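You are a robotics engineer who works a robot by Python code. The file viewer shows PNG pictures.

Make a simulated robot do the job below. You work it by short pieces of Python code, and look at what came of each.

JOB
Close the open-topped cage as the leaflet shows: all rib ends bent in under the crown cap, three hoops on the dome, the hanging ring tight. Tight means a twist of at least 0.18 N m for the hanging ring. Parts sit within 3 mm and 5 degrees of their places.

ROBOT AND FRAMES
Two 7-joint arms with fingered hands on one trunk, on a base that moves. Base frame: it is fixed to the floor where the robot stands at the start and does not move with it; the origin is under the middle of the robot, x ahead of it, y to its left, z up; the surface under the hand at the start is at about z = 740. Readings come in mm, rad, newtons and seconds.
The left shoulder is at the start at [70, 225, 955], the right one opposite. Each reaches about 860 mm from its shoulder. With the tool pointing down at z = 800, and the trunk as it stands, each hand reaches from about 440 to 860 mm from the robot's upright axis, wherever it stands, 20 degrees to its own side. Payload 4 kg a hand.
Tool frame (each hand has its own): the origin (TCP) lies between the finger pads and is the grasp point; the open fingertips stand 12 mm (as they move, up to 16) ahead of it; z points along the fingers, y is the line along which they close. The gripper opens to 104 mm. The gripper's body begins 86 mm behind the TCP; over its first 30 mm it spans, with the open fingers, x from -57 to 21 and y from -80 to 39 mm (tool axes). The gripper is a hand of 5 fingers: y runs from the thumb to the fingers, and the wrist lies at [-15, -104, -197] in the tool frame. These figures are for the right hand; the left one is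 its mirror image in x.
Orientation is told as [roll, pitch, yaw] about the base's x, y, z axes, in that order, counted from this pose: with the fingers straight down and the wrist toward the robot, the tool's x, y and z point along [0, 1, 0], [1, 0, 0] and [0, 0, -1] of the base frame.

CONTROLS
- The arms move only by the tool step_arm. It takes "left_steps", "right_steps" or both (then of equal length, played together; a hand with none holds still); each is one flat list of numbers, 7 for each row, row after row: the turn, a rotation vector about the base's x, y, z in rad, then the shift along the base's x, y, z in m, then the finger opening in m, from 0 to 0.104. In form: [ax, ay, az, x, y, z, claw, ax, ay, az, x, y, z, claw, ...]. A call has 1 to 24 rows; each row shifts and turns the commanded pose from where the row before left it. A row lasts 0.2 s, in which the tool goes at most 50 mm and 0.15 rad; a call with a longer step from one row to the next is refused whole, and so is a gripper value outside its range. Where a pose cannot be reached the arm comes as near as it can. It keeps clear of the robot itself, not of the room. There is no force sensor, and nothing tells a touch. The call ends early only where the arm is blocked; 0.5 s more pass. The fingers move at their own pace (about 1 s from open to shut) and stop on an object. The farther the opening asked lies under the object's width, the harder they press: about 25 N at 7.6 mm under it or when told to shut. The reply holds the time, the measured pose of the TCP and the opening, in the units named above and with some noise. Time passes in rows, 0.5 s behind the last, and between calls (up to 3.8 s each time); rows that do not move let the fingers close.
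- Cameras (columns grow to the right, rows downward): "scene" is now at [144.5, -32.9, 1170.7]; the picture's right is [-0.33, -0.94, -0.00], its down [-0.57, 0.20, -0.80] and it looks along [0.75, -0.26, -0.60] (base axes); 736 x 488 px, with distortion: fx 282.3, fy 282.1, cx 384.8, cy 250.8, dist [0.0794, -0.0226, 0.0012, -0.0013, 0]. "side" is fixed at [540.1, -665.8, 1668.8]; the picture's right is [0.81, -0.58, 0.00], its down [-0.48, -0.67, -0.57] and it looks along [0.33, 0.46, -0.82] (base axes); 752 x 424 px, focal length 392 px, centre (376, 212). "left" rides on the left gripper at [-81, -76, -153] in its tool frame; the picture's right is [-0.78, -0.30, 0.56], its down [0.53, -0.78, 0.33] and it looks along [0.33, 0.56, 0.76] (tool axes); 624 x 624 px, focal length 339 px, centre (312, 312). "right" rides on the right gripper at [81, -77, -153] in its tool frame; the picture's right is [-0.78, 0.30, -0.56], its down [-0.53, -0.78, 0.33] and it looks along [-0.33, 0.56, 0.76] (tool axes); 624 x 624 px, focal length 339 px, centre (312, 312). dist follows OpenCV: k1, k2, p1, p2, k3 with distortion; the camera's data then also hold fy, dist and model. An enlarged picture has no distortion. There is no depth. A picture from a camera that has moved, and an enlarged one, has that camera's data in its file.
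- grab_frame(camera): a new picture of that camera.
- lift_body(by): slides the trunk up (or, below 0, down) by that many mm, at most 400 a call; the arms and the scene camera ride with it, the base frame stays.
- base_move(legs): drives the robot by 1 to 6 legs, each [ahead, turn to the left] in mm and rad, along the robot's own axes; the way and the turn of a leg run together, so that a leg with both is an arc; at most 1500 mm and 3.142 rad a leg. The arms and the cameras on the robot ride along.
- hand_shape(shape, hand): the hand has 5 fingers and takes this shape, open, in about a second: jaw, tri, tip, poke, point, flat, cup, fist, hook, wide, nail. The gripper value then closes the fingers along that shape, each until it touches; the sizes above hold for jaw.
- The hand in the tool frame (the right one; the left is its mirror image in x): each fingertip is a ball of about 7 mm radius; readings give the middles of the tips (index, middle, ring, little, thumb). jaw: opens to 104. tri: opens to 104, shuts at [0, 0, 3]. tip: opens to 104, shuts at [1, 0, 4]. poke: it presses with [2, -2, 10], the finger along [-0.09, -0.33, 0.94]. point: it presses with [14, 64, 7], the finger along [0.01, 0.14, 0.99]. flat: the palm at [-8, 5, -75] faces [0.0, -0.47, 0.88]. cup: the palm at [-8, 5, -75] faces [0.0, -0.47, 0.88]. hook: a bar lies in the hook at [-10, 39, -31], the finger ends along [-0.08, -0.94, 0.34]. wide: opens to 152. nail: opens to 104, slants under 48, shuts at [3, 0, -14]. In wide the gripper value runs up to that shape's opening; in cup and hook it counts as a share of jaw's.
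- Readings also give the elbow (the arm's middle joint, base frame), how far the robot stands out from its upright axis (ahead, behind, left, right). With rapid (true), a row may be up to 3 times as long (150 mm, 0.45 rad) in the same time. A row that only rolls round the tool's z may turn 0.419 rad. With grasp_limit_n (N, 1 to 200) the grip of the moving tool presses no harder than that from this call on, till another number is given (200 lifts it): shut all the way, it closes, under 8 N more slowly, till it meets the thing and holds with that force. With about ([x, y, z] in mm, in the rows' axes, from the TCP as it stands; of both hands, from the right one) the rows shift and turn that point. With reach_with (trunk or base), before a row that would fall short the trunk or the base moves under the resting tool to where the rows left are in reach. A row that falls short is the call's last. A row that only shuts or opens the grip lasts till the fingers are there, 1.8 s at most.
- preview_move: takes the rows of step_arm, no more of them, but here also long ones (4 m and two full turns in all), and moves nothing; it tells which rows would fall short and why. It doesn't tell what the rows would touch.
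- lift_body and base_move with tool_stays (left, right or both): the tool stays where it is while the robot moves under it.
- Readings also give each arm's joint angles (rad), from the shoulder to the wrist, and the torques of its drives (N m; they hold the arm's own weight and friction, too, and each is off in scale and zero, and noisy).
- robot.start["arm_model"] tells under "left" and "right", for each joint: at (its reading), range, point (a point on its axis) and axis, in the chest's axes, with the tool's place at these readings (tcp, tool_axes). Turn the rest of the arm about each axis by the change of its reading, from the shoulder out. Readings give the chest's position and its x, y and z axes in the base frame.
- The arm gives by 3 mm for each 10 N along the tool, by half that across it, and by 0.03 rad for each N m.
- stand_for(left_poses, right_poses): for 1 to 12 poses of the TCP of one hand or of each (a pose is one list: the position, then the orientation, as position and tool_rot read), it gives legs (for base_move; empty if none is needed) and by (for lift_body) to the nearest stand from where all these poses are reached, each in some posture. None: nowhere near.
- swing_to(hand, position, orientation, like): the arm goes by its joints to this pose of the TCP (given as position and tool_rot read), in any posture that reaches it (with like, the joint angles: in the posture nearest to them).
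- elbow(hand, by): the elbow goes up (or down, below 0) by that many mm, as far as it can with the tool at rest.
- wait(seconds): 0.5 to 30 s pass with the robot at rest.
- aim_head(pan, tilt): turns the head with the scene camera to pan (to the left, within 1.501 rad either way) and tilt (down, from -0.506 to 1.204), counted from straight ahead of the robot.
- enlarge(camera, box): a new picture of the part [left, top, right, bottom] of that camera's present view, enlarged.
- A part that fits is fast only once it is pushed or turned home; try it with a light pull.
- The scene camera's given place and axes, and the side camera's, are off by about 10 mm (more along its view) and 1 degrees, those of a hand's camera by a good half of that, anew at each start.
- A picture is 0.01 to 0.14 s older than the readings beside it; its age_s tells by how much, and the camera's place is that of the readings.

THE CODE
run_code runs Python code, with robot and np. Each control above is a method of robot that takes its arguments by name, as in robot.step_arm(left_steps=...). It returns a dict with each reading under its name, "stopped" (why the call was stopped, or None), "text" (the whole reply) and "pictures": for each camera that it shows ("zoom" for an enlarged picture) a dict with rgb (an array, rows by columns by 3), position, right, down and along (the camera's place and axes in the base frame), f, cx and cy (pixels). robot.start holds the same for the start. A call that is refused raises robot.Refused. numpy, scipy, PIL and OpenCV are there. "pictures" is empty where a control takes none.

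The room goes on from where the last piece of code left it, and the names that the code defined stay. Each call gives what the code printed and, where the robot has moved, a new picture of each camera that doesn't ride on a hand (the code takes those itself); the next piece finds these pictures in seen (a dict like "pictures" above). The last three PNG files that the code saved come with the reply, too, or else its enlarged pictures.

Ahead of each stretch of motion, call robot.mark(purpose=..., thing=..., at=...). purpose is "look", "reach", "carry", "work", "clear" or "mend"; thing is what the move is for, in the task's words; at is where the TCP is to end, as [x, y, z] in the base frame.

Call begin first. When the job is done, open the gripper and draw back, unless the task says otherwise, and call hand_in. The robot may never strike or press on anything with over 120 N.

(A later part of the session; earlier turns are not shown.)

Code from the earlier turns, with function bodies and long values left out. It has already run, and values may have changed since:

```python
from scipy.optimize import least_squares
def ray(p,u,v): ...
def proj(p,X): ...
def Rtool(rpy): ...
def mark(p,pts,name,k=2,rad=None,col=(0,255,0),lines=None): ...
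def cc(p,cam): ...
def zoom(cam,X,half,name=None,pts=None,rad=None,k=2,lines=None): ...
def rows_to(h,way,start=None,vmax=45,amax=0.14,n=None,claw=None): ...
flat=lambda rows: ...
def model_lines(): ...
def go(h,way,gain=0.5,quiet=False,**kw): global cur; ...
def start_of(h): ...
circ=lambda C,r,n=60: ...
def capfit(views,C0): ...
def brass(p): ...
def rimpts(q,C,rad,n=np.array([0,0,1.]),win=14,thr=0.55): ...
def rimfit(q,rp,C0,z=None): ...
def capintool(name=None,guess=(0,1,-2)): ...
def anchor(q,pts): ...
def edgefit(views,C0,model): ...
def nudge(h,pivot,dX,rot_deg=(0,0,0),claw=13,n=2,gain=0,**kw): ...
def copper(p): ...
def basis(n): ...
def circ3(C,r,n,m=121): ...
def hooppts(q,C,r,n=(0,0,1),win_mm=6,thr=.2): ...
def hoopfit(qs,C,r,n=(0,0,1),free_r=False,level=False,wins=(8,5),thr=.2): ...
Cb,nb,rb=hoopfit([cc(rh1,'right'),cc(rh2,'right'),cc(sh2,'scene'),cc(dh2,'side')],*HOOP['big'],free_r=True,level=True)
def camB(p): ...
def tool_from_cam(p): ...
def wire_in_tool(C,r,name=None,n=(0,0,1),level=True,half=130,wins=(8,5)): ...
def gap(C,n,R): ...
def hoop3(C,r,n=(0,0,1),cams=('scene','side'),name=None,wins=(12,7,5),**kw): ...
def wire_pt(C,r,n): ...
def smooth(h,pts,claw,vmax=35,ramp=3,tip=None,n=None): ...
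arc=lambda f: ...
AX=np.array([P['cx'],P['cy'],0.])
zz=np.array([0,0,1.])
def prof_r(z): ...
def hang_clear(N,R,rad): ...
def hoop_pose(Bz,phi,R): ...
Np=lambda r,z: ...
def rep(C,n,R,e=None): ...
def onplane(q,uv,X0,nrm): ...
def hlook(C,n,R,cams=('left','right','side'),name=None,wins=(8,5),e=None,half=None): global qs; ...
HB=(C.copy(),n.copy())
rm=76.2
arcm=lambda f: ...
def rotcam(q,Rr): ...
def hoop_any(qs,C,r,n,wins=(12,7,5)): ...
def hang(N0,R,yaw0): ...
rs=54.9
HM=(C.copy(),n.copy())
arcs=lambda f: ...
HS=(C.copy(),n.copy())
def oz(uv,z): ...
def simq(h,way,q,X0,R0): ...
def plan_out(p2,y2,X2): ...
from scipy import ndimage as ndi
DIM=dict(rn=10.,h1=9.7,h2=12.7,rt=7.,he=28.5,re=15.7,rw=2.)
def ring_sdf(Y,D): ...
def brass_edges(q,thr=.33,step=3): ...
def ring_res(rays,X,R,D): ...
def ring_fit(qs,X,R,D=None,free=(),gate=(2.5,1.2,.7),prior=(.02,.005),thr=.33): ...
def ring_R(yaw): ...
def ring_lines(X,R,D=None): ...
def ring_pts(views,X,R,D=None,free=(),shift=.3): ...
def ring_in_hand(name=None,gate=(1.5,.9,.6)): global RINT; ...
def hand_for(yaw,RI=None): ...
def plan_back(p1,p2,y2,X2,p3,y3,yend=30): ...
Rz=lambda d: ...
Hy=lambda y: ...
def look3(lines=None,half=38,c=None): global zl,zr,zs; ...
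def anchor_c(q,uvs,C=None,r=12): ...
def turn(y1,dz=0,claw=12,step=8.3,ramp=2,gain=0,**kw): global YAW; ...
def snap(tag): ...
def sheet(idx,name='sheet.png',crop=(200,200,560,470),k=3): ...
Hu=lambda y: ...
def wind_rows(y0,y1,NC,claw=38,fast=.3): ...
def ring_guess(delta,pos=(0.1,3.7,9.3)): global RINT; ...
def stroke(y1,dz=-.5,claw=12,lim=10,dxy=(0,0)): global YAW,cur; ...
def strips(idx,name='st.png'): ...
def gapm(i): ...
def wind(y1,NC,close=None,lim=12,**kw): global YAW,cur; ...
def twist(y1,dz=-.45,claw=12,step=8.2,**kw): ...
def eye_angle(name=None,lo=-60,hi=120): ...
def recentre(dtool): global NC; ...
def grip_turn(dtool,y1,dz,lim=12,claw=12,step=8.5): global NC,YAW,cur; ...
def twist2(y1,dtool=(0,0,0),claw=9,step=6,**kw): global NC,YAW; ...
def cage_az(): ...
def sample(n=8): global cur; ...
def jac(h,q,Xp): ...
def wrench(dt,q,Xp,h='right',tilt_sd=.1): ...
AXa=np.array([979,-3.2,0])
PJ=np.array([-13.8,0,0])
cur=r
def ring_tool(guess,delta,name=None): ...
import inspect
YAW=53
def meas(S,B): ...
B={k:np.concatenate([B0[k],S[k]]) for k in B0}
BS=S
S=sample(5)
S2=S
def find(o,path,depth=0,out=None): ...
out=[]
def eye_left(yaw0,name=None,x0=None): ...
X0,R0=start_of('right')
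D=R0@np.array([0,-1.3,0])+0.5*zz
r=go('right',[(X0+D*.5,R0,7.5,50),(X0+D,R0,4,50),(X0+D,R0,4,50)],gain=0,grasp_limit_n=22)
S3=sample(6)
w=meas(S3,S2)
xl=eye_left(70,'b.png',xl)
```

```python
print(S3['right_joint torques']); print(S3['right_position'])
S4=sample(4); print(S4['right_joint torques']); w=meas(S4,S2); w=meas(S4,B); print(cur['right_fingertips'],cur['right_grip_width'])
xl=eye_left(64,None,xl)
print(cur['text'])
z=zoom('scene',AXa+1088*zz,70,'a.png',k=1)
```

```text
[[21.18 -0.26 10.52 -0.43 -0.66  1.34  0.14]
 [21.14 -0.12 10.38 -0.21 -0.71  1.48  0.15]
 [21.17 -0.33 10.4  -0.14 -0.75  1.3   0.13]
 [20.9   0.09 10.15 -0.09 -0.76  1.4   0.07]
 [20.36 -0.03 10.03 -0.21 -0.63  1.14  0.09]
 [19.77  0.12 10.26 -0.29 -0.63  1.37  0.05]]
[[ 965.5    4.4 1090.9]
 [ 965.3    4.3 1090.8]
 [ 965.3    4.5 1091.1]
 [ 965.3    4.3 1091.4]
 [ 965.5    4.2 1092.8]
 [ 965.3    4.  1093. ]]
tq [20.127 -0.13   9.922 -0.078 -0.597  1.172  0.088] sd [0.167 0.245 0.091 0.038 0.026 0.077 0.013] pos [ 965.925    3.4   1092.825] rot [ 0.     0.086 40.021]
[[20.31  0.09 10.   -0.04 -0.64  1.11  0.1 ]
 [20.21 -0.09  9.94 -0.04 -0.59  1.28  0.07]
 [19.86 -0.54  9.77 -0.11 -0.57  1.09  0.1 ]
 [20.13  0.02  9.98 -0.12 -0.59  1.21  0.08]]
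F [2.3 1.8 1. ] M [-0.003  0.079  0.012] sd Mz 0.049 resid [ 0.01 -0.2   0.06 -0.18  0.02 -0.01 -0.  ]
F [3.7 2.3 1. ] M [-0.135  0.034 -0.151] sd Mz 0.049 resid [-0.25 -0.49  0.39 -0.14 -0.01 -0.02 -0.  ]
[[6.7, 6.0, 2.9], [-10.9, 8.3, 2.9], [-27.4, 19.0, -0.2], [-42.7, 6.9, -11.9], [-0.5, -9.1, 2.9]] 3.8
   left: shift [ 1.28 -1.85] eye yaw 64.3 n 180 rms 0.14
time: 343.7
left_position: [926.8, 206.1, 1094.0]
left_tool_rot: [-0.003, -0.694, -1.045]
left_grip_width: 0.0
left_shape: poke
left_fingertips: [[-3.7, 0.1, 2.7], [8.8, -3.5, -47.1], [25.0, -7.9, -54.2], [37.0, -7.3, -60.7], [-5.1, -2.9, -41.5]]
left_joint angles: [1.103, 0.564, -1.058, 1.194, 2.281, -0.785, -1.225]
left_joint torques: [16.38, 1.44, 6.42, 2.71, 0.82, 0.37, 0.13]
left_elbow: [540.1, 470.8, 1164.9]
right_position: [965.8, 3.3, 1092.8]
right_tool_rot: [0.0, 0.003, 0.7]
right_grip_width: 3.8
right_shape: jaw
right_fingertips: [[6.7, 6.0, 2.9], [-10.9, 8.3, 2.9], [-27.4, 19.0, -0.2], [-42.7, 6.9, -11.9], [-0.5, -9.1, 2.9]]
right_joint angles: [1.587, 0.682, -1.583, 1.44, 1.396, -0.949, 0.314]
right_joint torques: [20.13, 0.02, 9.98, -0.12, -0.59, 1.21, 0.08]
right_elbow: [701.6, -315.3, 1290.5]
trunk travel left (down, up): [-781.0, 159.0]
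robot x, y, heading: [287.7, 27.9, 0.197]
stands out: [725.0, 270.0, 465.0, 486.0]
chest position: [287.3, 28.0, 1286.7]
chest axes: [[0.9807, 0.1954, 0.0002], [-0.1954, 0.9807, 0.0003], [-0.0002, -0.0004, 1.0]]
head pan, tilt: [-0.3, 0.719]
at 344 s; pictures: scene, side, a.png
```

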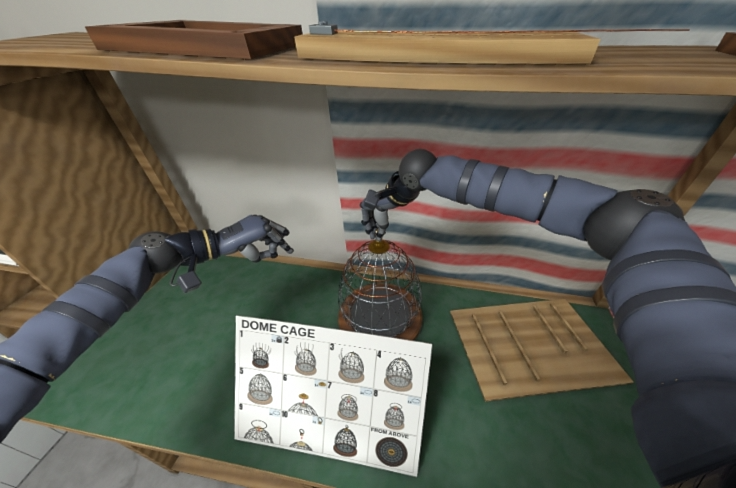

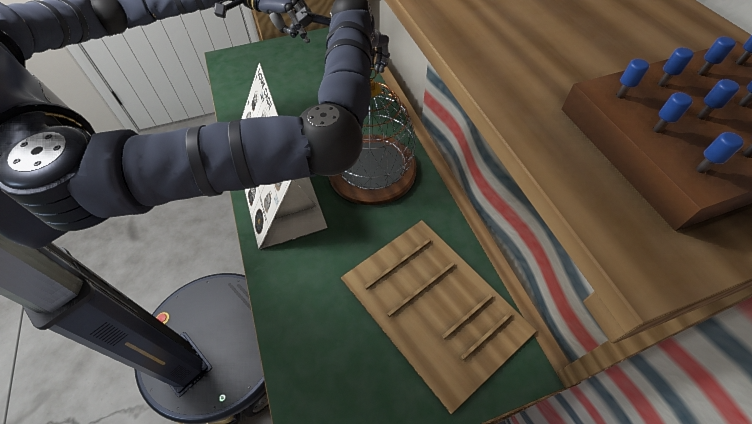

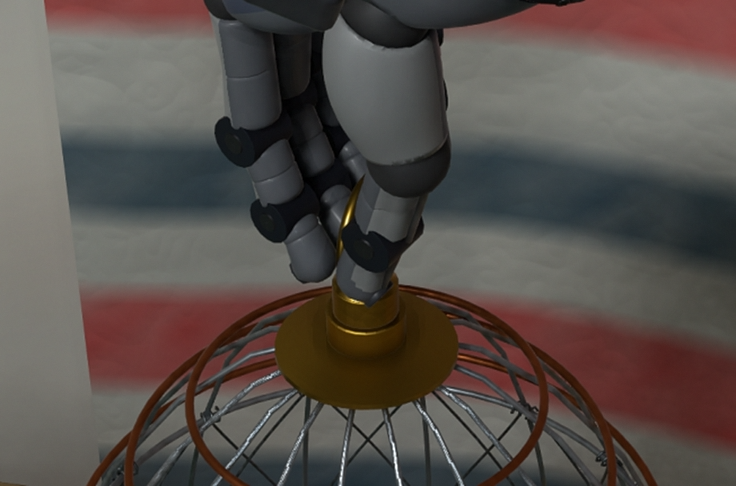

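```python
X0,R0=start_of('right')
robot.mark(purpose='work',thing='hanging ring',at=[float(a) for a in X0])
r=go('right',[(X0,R0,0,50),(X0,R0,0,50)],gain=0,grasp_limit_n=26)
print(r['right_fingertips'],r['right_joint torques'])
S5=sample(4); print(S5['right_joint torques']); w=meas(S5,S4); print('F tool',(Hu(YAW).T@w[:3]).round(1)); w=meas(S5,B); print(cur['right_fingertips'],cur['right_grip_width'])
xl=eye_left(62,'b.png',xl)
z=zoom('right',AXa+1088*zz,40,'a.png',k=1)
z=zoom('scene',AXa+1088*zz,70,'c.png',k=1)
```

```text
right t 344.8 stop None rows 2 at [ 966.1    6.6 1091.7] [ 0.1  0.1 40.6] err [-0.722  2.153 -1.3  ] [0.013 0.162 0.565] w 1.9 elb [ 701. -316. 1290.]
[[4.2, 0.3, 0.2], [-9.4, 3.9, 0.3], [-26.7, 20.5, 0.0], [-42.6, 6.0, -12.2], [-2.4, 2.2, -0.4]] [20.87, 1.63, 10.09, -1.51, -1.01, 0.94, 0.04]
tq [21.005  1.88   9.978 -1.267 -1.172  0.938  0.105] sd [0.086 0.067 0.167 0.098 0.033 0.018 0.011] pos [ 965.9    6.4 1091.8] rot [ 0.115  0.115 40.565]
[[21.09  1.95 10.19 -1.13 -1.14  0.96  0.09]
 [20.88  1.93 10.09 -1.39 -1.2   0.92  0.1 ]
 [20.97  1.78  9.84 -1.23 -1.21  0.92  0.11]
 [21.08  1.86  9.79 -1.32 -1.14  0.95  0.12]]
F [ 1.2 -2.7  1.1] M [-0.003 -0.043 -0.168] sd Mz 0.048 resid [ 0.03  0.09 -0.07  0.09 -0.01  0.    0.  ]
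F tool [-2.8 -0.8 -1.1]
F [ 4.9 -0.4  2.1] M [-0.14  -0.01  -0.319] sd Mz 0.048 resid [-0.22 -0.39  0.33 -0.04 -0.02 -0.02  0.  ]
[[6.3, -1.7, 0.1], [-10.9, 4.1, 1.9], [-27.2, 20.1, 1.1], [-42.9, 4.6, -11.9], [-2.2, 3.0, -1.0]] 1.5
   left: shift [ 8.7  -0.75] eye yaw 71.9 n 48 rms 0.15
at 347 s; pictures: scene, side, b.png, a.png, c.png
```

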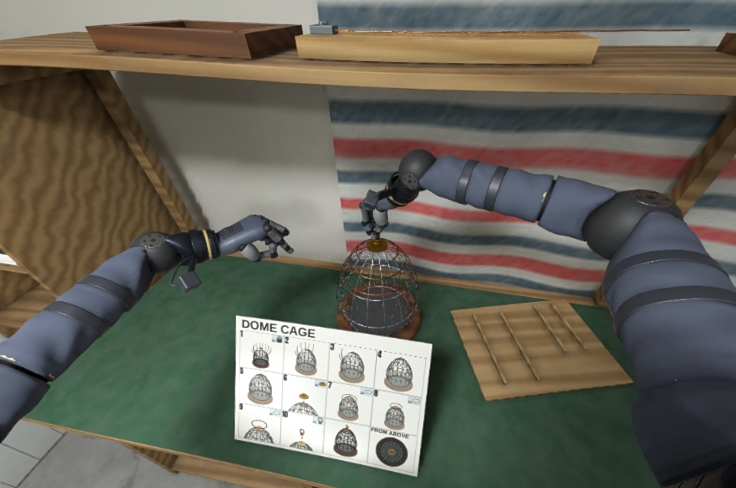

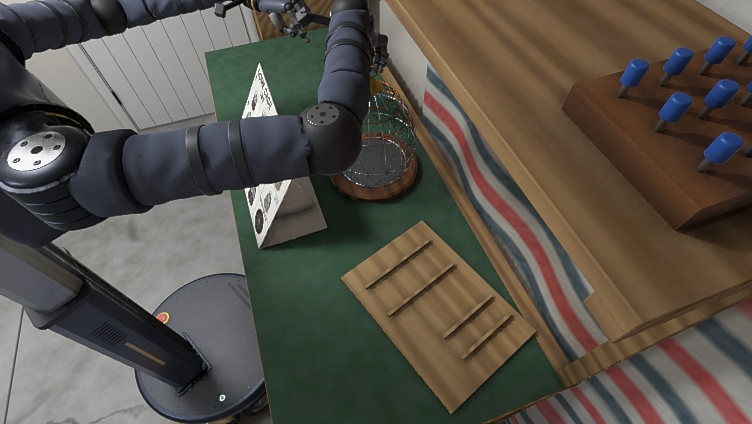

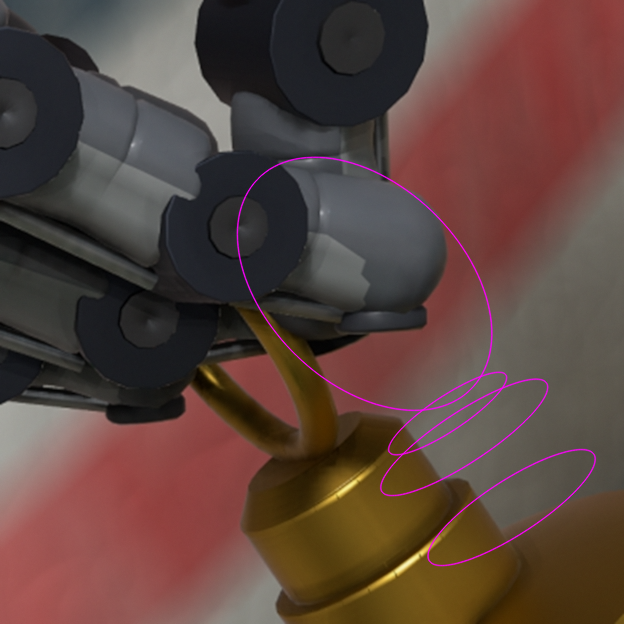

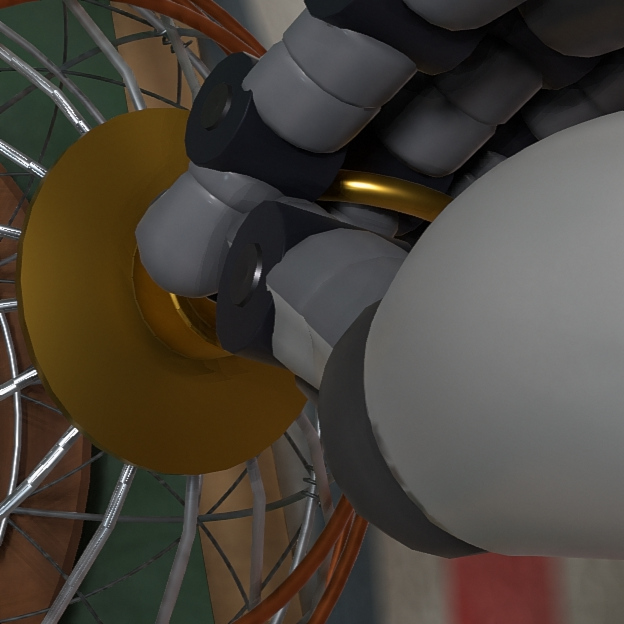

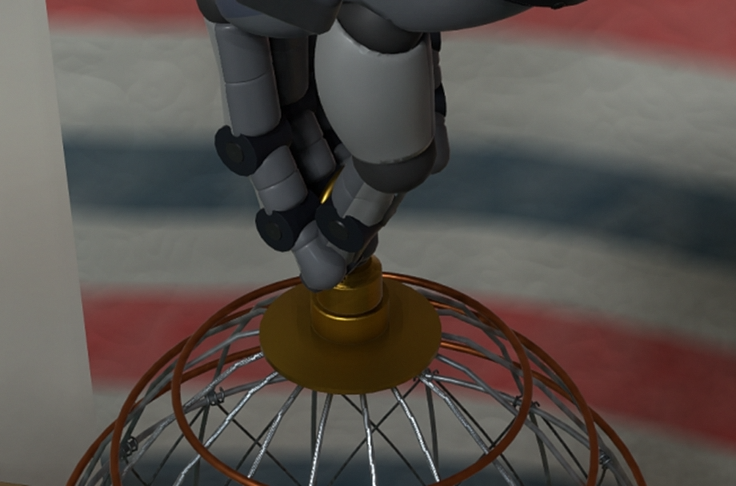

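```python
print(HS,HM,HB,rs,rm,rb)
for nm,H,R in (('S',HS,rs),('M',HM,rm),('B',HB,rb)):
    print(nm)
    o=hlook(H[0]+np.array([4,6,2.]),H[1],R,wins=(9,6,4),name=('scene',) if nm=='S' else None)
z=zoom('side',AXa+880*zz,190,'b.png',k=1,lines=model_lines())
z=zoom('scene',AXa+930*zz,170,'c.png',k=1,lines=model_lines())
```

```text
(array([ 982.036,   -2.613, 1025.048]), array([0.005, 0.01 , 1.   ])) (array([980.506,  -3.324, 999.407]), array([-0.017, -0.007,  1.   ])) (array([980.763,  -1.944, 963.128]), array([-0.002,  0.016,  1.   ])) 54.9 76.2 97.67405739395133
S
hoop [ 986.82     1.973 1027.171] tilt [0.571 0.153] r 54.9 n [60] rms 0.4
left   off fwd 7.6 lat -0.7 z 1027.2 | tilt fwd 0.5 lat -0.3 tot 0.6 gaps [ 5.5  4.   2.2  0.3 -1.2 -2.3 -3.  -2.8 -2.1 -0.8  0.9  2.7  4.5  5.9  6.6  6.4]
hoop [ 989.689    3.026 1026.251] tilt [-1.043 -0.146] r 54.9 n [81] rms 0.19
right   off fwd 10.4 lat -1.9 z 1026.3 | tilt fwd -0.9 lat 0.6 tot 1.1 gaps [ 6.1  3.2  0.1 -2.8 -4.9 -6.3 -6.7 -6.1 -4.7 -2.4  0.5  3.5  6.3  8.3  9.   8.2]
hoop [ 433.254 -953.298 1913.572] tilt [ 71.282 -38.997] r 54.9 n [0] rms 0.0
side   off fwd -1045.3 lat -332.9 z 1913.6 | tilt fwd 30.5 lat -53.5 tot 71.9 gaps [-1356.4 -1354.9 -1352.3 -1349.1 -1343.1 -1334.1 -1325.  -1319.2 -1320.8 -1329.4 -1338.1 -1346.2 -1350.5 -1353.5 -1355.7 -1356.7]
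hoop [ 988.83     2.143 1024.888] tilt [0.233 0.299] r 54.9 n [79, 55] rms 0.39
scene+side   off fwd 9.2 lat -1.9 z 1024.9 | tilt fwd 0.4 lat 0.1 tot 0.4 gaps [ 4.1  1.9 -0.5 -2.8 -4.5 -5.6 -5.9 -5.5 -4.3 -2.5 -0.2  2.2  4.3  5.8  6.2  5.6]
M
hoop [ 985.357    2.013 1001.484] tilt [-0.362 -0.363] r 76.2 n [83] rms 0.31
left   off fwd 6.6 lat 0.3 z 1001.5 | tilt fwd -0.5 lat -0.0 tot 0.5 gaps [ 6.   4.4  2.3  0.1 -1.9 -3.5 -4.3 -4.4 -3.7 -2.3 -0.4  1.8  4.   5.7  6.7  6.9]
hoop [ 988.045    2.871 1000.613] tilt [-0.103 -0.294] r 76.2 n [79] rms 0.32
right   off fwd 9.1 lat -0.9 z 1000.6 | tilt fwd -0.3 lat -0.1 tot 0.3 gaps [ 6.5  4.   1.1 -1.8 -4.3 -6.  -6.9 -6.7 -5.4 -3.4 -0.7  2.3  5.1  7.2  8.3  8. ]
hoop [ 390.236 -903.732 1894.35 ] tilt [51.547 39.529] r 76.2 n [0] rms 0.0
side   off fwd -1043.7 lat -267.3 z 1894.3 | tilt fwd 55.3 lat -7.6 tot 56.4 gaps [-1310.4 -1308.6 -1305.9 -1302.6 -1295.9 -1286.4 -1276.7 -1272.  -1274.9 -1284.4 -1293.5 -1301.4 -1305.1 -1308.  -1310.  -1310.9]
hoop [987.886   1.701 999.439] tilt [-1.146 -0.183] r 76.2 n [74, 52] rms 0.54
scene+side   off fwd 8.2 lat -1.6 z 999.4 | tilt fwd -1.0 lat 0.6 tot 1.2 gaps [ 4.9  2.2 -0.8 -3.6 -5.8 -7.2 -7.6 -7.  -5.4 -3.  -0.1  2.8  5.4  7.1  7.6  6.8]
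B
hoop [985.55    2.975 965.439] tilt [0.1   0.899] r 97.67 n [86] rms 0.27
left   off fwd 7.3 lat 0.9 z 965.4 | tilt fwd 0.7 lat 0.6 tot 0.9 gaps [ 6.7  5.   2.6  0.1 -2.2 -3.9 -4.8 -5.  -4.2 -2.8 -0.7  1.7  4.2  6.2  7.4  7.5]
hoop [988.365   3.982 964.148] tilt [0.088 0.968] r 97.67 n [85] rms 0.39
right   off fwd 10.1 lat -0.3 z 964.1 | tilt fwd 0.7 lat 0.7 tot 1.0 gaps [ 7.6  4.8  1.3 -2.1 -5.1 -7.1 -8.  -7.7 -6.4 -4.  -0.9  2.6  5.9  8.4  9.6  9.3]
hoop [ 389.948 -827.775 1892.389] tilt [55.248  6.096] r 97.67 n [0] rms 0.0
side   off fwd -992.7 lat -211.0 z 1892.4 | tilt fwd 40.3 lat -30.5 tot 55.3 gaps [-1236.2 -1234.4 -1231.6 -1228.4 -1221.6 -1212.6 -1204.5 -1200.7 -1204.1 -1212.2 -1221.2 -1228.3 -1231.5 -1234.2 -1236.1 -1236.8]
hoop [988.082   2.969 963.18 ] tilt [-0.314  1.012] r 97.68 n [88, 52] rms 0.38
scene+side   off fwd 9.2 lat -0.8 z 963.2 | tilt fwd 0.5 lat 1.0 tot 1.1 gaps [ 6.3  3.5  0.2 -3.1 -5.6 -7.4 -8.  -7.5 -5.9 -3.5 -0.4  2.9  5.9  7.9  8.8  8.2]
at 347 s; pictures: scene.png, b.png, c.png
```

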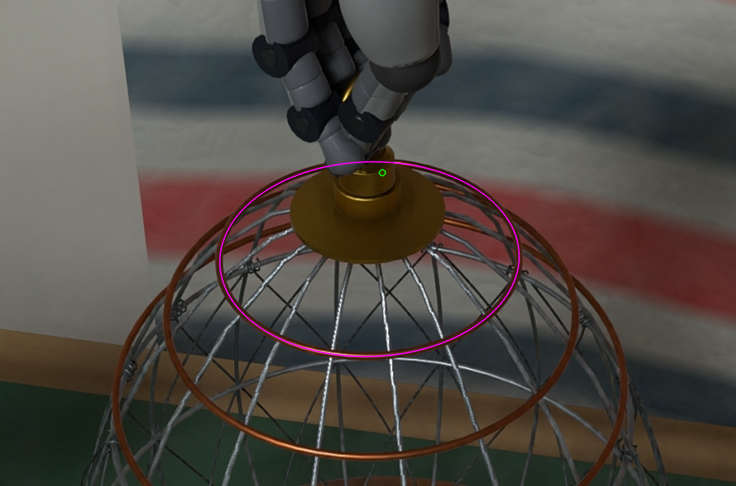

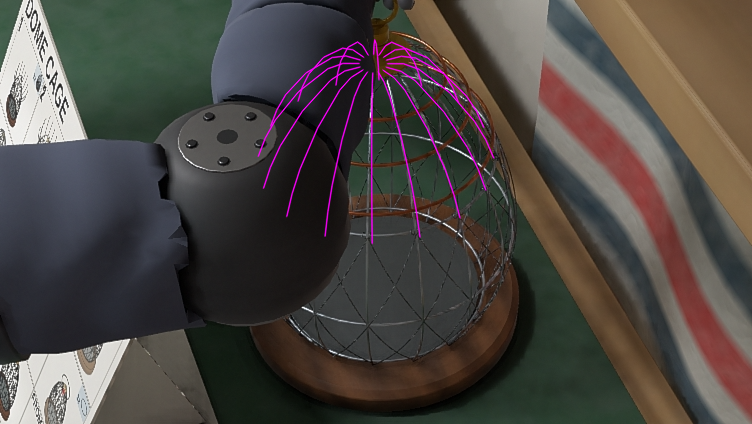

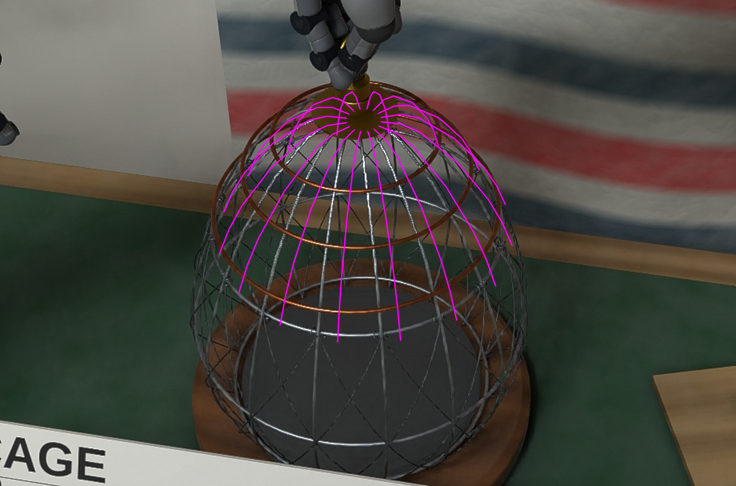

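```python
ML0=[np.array(l) for l in model_lines()]; AX0=AX.copy()
def dens(l,n=40):
    s=np.r_[0,np.cumsum(np.linalg.norm(np.diff(l,axis=0),axis=1))]; u=np.linspace(0,s[-1],n); return np.c_[[np.interp(u,s,l[:,i]) for i in range(3)]].T
MLd=[dens(l) for l in ML0]
def moved(x,L=None): return [(l-AX0)@Rz(x[2]).T+AX0+[x[0],x[1],0] for l in (L or MLd)]
def ridge(q,s):
    g=q['rgb'].astype(np.float32); m=g.min(2); return np.clip(ndi.gaussian_filter(m,s)-ndi.gaussian_filter(m,s*3),-10,25)
def cagefit(x0,cams=('scene','side','left','right'),name=None,rng=9):
    Q={c:cc(zoom(c,AX0+[x0[0],x0[1],985],115),c) for c in cams}; out={}
    for c,q in Q.items():
        rd=ridge(q,1.5); H,W=rd.shape
        def sc(x):
            Pn=np.vstack(moved(x)); Pn=Pn[np.linalg.norm((Pn-AX0)[:,:2]-x[:2],axis=1)>33]; uv=proj(q,Pn)-.5
            return ndi.map_coordinates(rd,[uv[:,1],uv[:,0]],order=1,cval=0).mean()
        cand=sorted([(-sc(np.array([x0[0]+a,x0[1]+b,x0[2]+t])),(x0[0]+a,x0[1]+b,x0[2]+t)) for a in np.arange(-3,3.1,1.5) for b in np.arange(-3,3.1,1.5) for t in np.arange(-rng,rng+.1,.75)])
        from scipy.optimize import minimize
        s=minimize(lambda x:-sc(x),cand[0][1],method='Nelder-Mead',options=dict(xatol=.05,fatol=.01)); out[c]=s.x; print(c,s.x.round(1),round(-s.fun,1))
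        if name and c in name: mark(q,None,c+'.png',k=1,lines=moved(s.x))
    return out
o=cagefit([7,5,-5],name=('scene','left'))
def eye_fit(cam,X0,yaw0,name=None,rng=20):
    q=cc(zoom(cam,X0+26*zz,32),cam)
    uv,_=brass_edges(q); d=np.array([ray(q,*u)[1] for u in uv]); o=np.array(q['position'],float); t=np.linspace(0,2*np.pi,200,endpoint=False)
    rr,dd=np.array(q['right']),np.array(q['down'])
    def pose(x): return X0+rr*x[0]+dd*x[1],ring_R(x[2])
    def res(x):
        X,R=pose(x); Cc=X+R[:,2]*DIM['he']+DIM['re']*(np.cos(t)[:,None]*R[:,0]+np.sin(t)[:,None]*R[:,2])-o
        return np.sqrt(np.maximum((Cc**2).sum(1)[None]-(d@Cc.T)**2,0)).min(1)-DIM['rw']
    cand=sorted([(-np.exp(-(res([a,b,c])/.5)**2).sum(),[a,b,c]) for c in yaw0+np.arange(-rng,rng+1,4.) for a in np.arange(-2,4.1) for b in np.arange(-4,2.1)],key=lambda t:t[0])
    x=np.array(cand[0][1],float)
    for g in (1.,.6,.4):
        k=np.abs(res(x))<g; x=least_squares(lambda x:res(x)[k],x,loss='soft_l1',f_scale=.15).x
    print('  ',cam,'shift',x[:2].round(2),'eye yaw',round(x[2],1),'n',int(k.sum()),'rms',res(x)[k].std().round(2))
    if name: mark(q,None,name,k=1,lines=ring_lines(*pose(x)))
    return x
xl=eye_fit('left',AX0+[7.3,5,1062.3],45,'a.png')
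```

```text
scene [ 6.6  5.9 -3.2] 8.3
side [ 8.1  5.3 -4.3] 4.1
left [ 9.7 -0.8 -3.1] 8.2
right [ 7.9  5.4 -4.5] 7.2
   left shift [1.05 1.12] eye yaw 56.9 n 135 rms 0.16
at 347 s; pictures: scene.png, left.png, a.png
```

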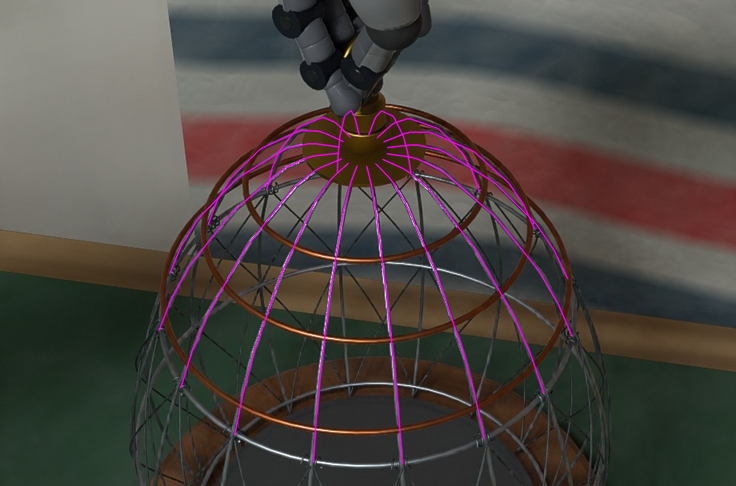

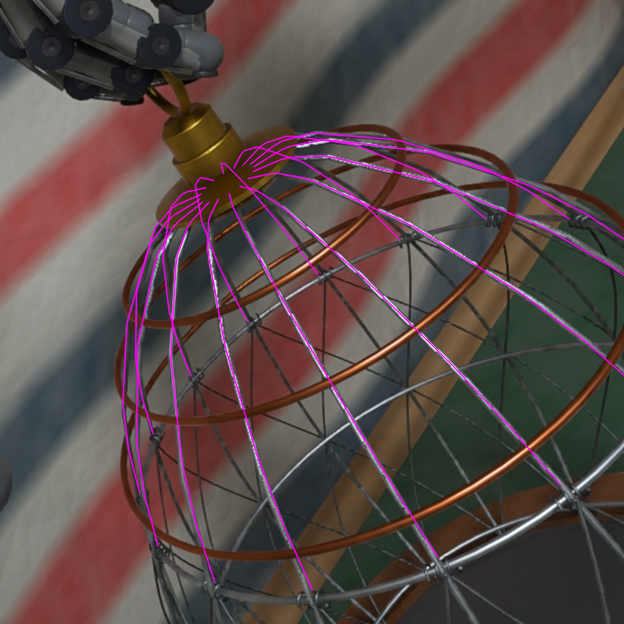

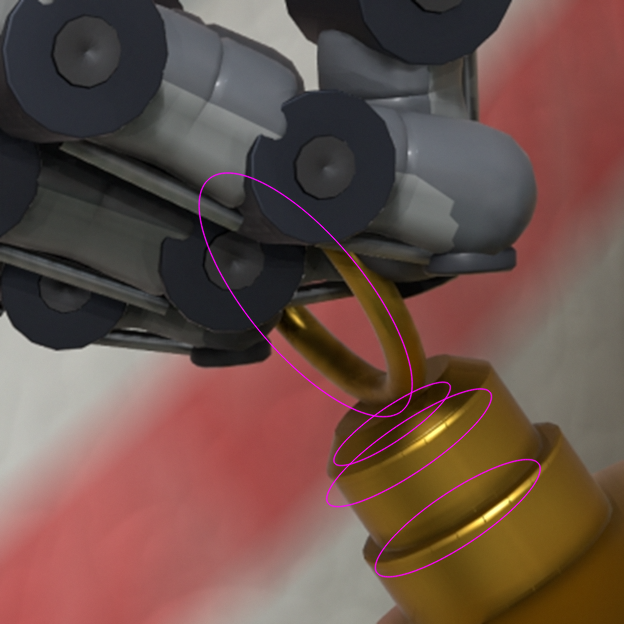

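```python
def eye_fit(cam,X0,yaw0,name=None,rng=20,g0=(1.25,-1.9),sp=1):
    q=cc(zoom(cam,X0+26*zz,32),cam)
    uv,_=brass_edges(q); d=np.array([ray(q,*u)[1] for u in uv]); o=np.array(q['position'],float); t=np.linspace(0,2*np.pi,200,endpoint=False)
    rr,dd=np.array(q['right']),np.array(q['down'])
    def pose(x): return X0+rr*x[0]+dd*x[1],ring_R(x[2])
    def res(x):
        X,R=pose(x); Cc=X+R[:,2]*DIM['he']+DIM['re']*(np.cos(t)[:,None]*R[:,0]+np.sin(t)[:,None]*R[:,2])-o
        return np.sqrt(np.maximum((Cc**2).sum(1)[None]-(d@Cc.T)**2,0)).min(1)-DIM['rw']
    cand=sorted([(-np.exp(-(res([a,b,c])/.4)**2).sum(),[a,b,c]) for c in yaw0+np.arange(-rng,rng+1,2.) for a in g0[0]+np.arange(-sp,sp+.1,.5) for b in g0[1]+np.arange(-sp,sp+.1,.5)],key=lambda t:t[0])
    x=np.array(cand[0][1],float); xs=x.copy()
    for g in (.6,.4):
        k=np.abs(res(x))<g; x=least_squares(lambda x:np.r_[res(x)[k],(x-xs)[:2]*.5],x,loss='soft_l1',f_scale=.15).x
    print('  ',cam,'shift',x[:2].round(2),'eye yaw',round(x[2],1),'n',int(k.sum()),'rms',res(x)[k].std().round(2))
    if name: mark(q,None,name,k=1,lines=ring_lines(*pose(x)))
    return x
xl=eye_fit('left',AX0+[7.5,5.5,1062.3],45,'a.png',rng=14,g0=(1.5,-1.5))
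z=zoom('side',AX0+[7.5,5.5,1090],45,'b.png',k=1)
```

```text
left shift [ 1.94 -1.57] eye yaw 50.6 n 140 rms 0.12
at 347 s; pictures: a.png, b.png
```

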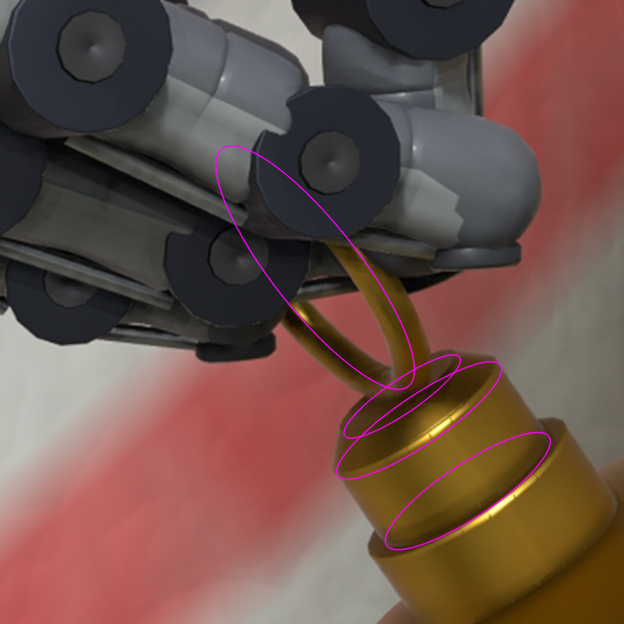

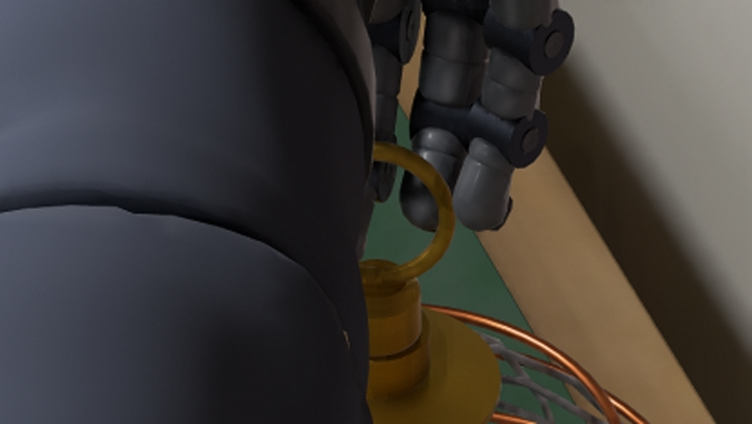

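```python
S6=sample(6)
X0,R0=start_of('right')
robot.mark(purpose='clear',thing='hanging ring',at=[float(a) for a in X0])
r=go('right',[(X0,R0,14,50),(X0,R0,30,50),(X0,R0,45,50)],gain=0)
B2=sample(8); print(B2['right_joint torques'])
def meas(S,B,off):
    q=S['right_joint angles'].mean(0); J,p=jac('right',q,np.zeros(3)); Xp=p+Rtool(S['right_tool_rot'].mean(0))@np.array(off,float)
    w=wrench(S['right_joint torques'].mean(0)-B['right_joint torques'].mean(0),q,Xp,tilt_sd=.04); print('  F tool',(Rtool(S['right_tool_rot'].mean(0)).T@w[:3]).round(1)); return w
for nm,o,off in (('S2',S2,(-14.6,2,0)),('S3',S3,(-14,5,0)),('S4',S4,(-14,5,0)),('S5',S5,(-17,12,0)),('S6',S6,(-17,12,0))): print(nm,end=' '); meas(o,B2,off)
print(cur['right_fingertips'])
xl=eye_fit('left',AX0+[7.5,5.5,1062.3],52,'a.png',rng=14,g0=(1.5,-1.5),sp=1.5)
o=cagefit([7.5,5.5,-4],cams=('scene','side','right'),rng=3)
z=zoom('right',AXa+[7.5,5.5,1088],40,'b.png',k=1)
```

```text
tq [20.985  2.043  9.915 -1.192 -1.182  0.928  0.085] sd [0.101 0.057 0.072 0.132 0.015 0.018 0.01 ] pos [ 965.9    6.4 1091.8] rot [ 0.115  0.115 40.565]
right t 351.8 stop None rows 3 at [ 966.9    4.5 1092.6] [ 0.  -0.1 40. ] err [ 0.078  0.053 -0.4  ] [ 0.037 -0.044 -0.008] w 45.0 elb [ 701. -316. 1292.]
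tq [18.779  0.447  8.765  0.48  -0.386  0.548  0.04 ] sd [0.095 0.159 0.139 0.111 0.011 0.02  0.019] pos [ 966.85     4.787 1092.6  ] rot [ 0.     0.057 40.107]
[[18.68  0.13  8.98  0.59 -0.38  0.55  0.01]
 [18.92  0.34  8.79  0.3  -0.4   0.51  0.02]
 [18.9   0.31  8.94  0.55 -0.39  0.53  0.04]
 [18.8   0.58  8.67  0.39 -0.39  0.54  0.03]
 [18.76  0.57  8.71  0.43 -0.39  0.54  0.04]
 [18.65  0.6   8.51  0.67 -0.36  0.57  0.05]
 [18.83  0.57  8.77  0.48 -0.39  0.57  0.07]
 [18.69  0.48  8.75  0.43 -0.39  0.57  0.06]]
S2 F [ 0.3 -0.2  0.4] M [-0.002 -0.004 -0.056] sd Mz 0.034 resid [-0.02  0.04  0.01  0.06 -0.01  0.    0.  ]
  F tool [-0.4  0.1 -0.4]
S3 F [2.9 1.7 2.2] M [ 0.002  0.012 -0.095] sd Mz 0.034 resid [ 0.04 -0.15  0.02 -0.16  0.02 -0.   -0.  ]
  F tool [-0.5  3.3 -2.2]
S4 F [2.3 1.5 1.4] M [ 0.001  0.013 -0.066] sd Mz 0.034 resid [-0.   -0.17  0.07 -0.17  0.02 -0.   -0.  ]
  F tool [-0.3  2.8 -1.4]
S5 F [ 3.6 -1.2  2.6] M [-0.002  0.004 -0.194] sd Mz 0.035 resid [ 0.03 -0.1   0.01 -0.06  0.   -0.   -0.  ]
  F tool [-3.2  2.  -2.6]
S6 F [ 3.6 -1.3  2.5] M [ 0.002 -0.    -0.169] sd Mz 0.035 resid [ 0.02  0.04 -0.03  0.01  0.    0.   -0.  ]
  F tool [-3.3  1.9 -2.6]
[[6.4, 29.6, 3.9], [-10.8, 29.0, 4.2], [-27.7, 30.4, 0.4], [-43.1, 32.0, -12.4], [-0.1, -31.9, 3.3]]
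   left shift [ 1.67 -2.  ] eye yaw 52.0 n 340 rms 0.11
scene [ 7.2  3.6 -5. ] 8.6
side [ 7.9  5.3 -4.1] 3.9
right [ 7.2  5.5 -4.6] 8.1
at 356 s; pictures: scene, side, a.png, b.png
```

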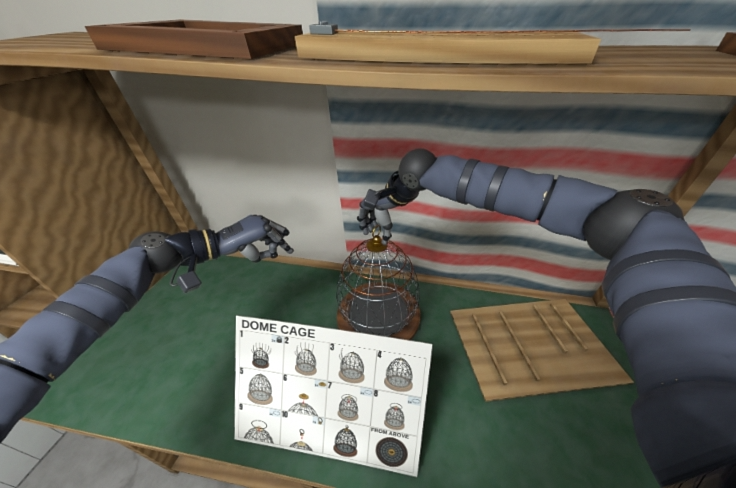

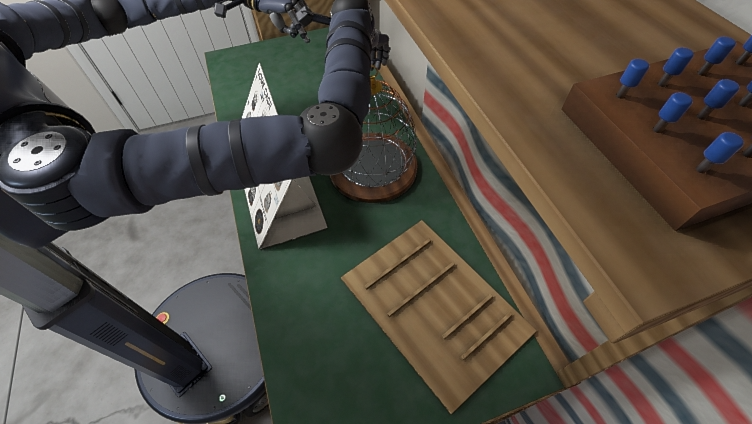

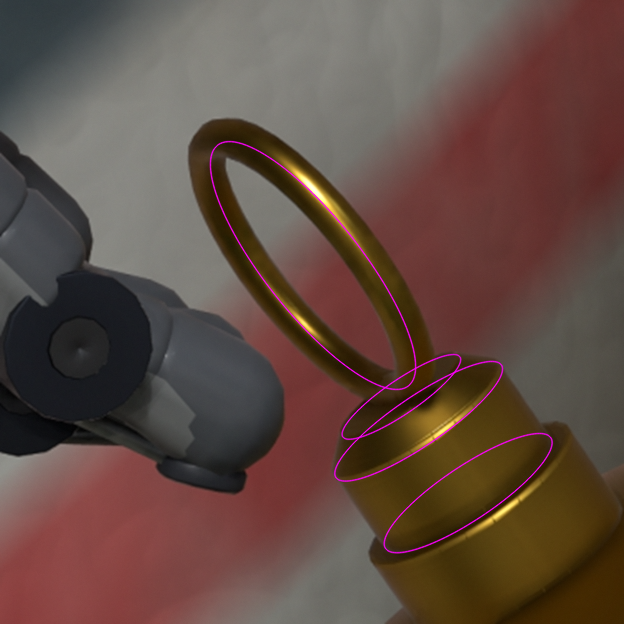

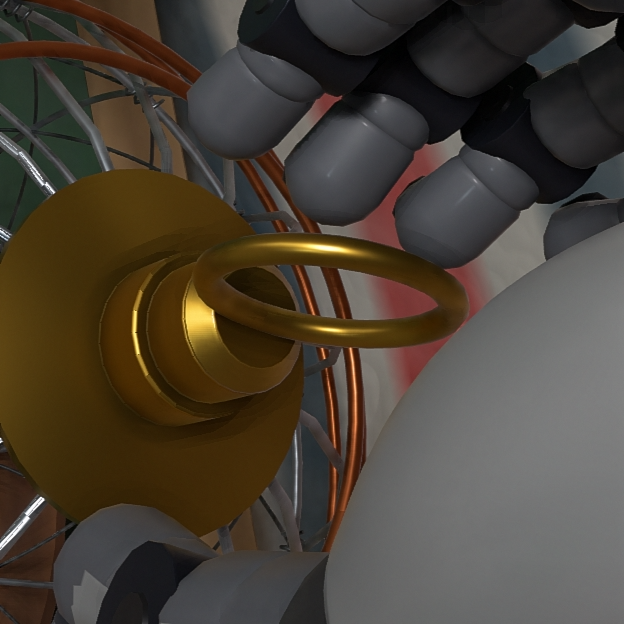

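```python
xr=ring_tool((-17,14),12)
Xt=B2['right_position'].mean(0); Rt=Rtool(B2['right_tool_rot'].mean(0)); RA2=Xt+Rt@[xr[0],xr[1]-2.3,0]; print('axis arm coords',RA2,'expected',AXa+[7.5,5.4,0],'eye',xr[2]+40.1)
X0,R0=start_of('right')
way=[(X0+15*zz,R0,60,50),(np.r_[RA2[:2],1125],Hu(25),60,50),(np.r_[RA2[:2],1090],Hu(20),12,50),(np.r_[RA2[:2],1090],Hu(-40),12,50)]
rows=rows_to('right',way,start=(X0,R0)); print(len(rows)); print(robot.preview_move(right_steps=flat(rows))['text'][:800])
```

```text
   axis in tool [-14.1  13.1] z 30.8 eye 11.5 n 274
axis arm coords [ 984.185    0.99  1092.589] expected [986.5   2.2   0. ] eye 51.56806736594279
12
every row is in reach
right fingertips at the last pose, as now bent (base frame): [[1012.0, -13.0, 1086.0], [1000.0, -25.0, 1086.0], [991.0, -39.0, 1089.0], [982.0, -52.0, 1102.0], [961.0, 22.0, 1087.0]]
at 356 s; pictures: scene, side, 1044_zoom.png
```

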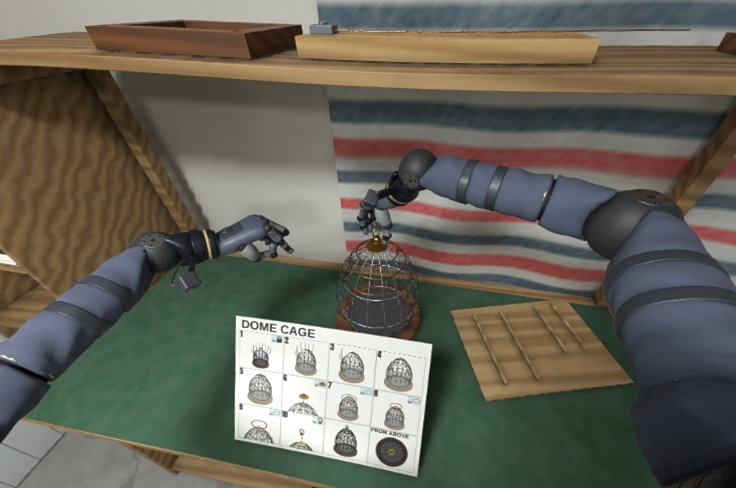

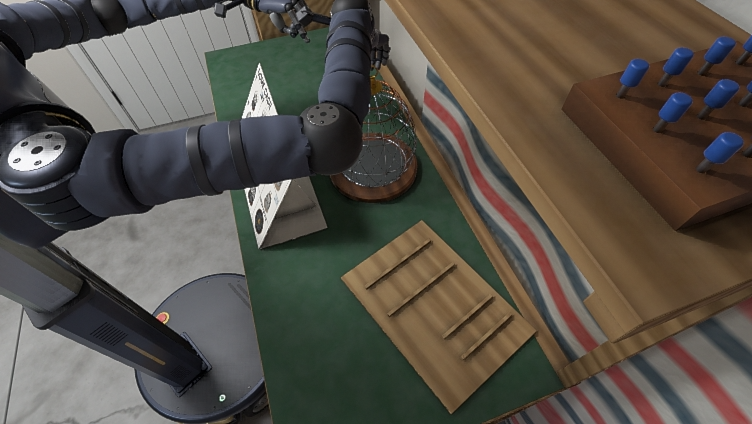

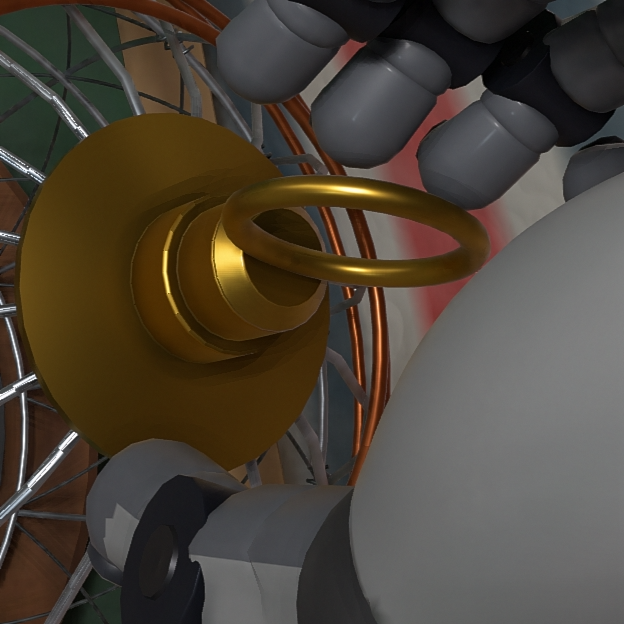

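```python
RA2=np.array([985.3,1.6,0.])
print(simq('right',way,np.array(cur['right_joint angles']),X0,R0))
X1=RA2+1124*zz
robot.mark(purpose='reach',thing='hanging ring',at=[float(a) for a in X1])
wy=smooth('right',[(X0+(X1-X0)*[.25,.25,.5],Hu(38)),(X1,Hu(25))],60,vmax=14,ramp=2,tip=np.zeros(3))
print(len(wy))
r=go('right',wy,gain=0); YAW=25
cur=robot.hand_shape(shape='tip',hand='right'); print(cur['stopped'],cur['right_fingertips'],cur['right_position'],cur['right_grip_width'])
xr=ring_tool((0,2.3),26.7,'a.png')
z=zoom('left',RA2+1120*zz,80,'b.png',k=1)
```

```text
(array([ 1.626,  0.34 , -1.674,  1.221,  1.016, -1.641,  1.768]), np.float64(0.0), 1312, 1305, np.float64(0.37), np.float64(0.15))
4
right t 357.0 stop None rows 4 at [ 986.2    2.6 1124. ] [ 0.3 -0.1 25.1] err [0.9 1.  0. ] [0.308 0.017 0.096] w 57.4 elb [ 706. -302. 1311.]
None [[1.0, 58.2, 1.4], [-8.7, -4.2, -44.8], [-24.8, -5.8, -51.6], [-37.3, -8.4, -56.7], [-0.3, -59.5, 1.5]] [986.3, 2.4, 1123.9] 93.4
   axis in tool [-0.8  1.1] z 61.3 eye 25.7 n 275
at 360 s; pictures: scene, side, a.png, b.png
```

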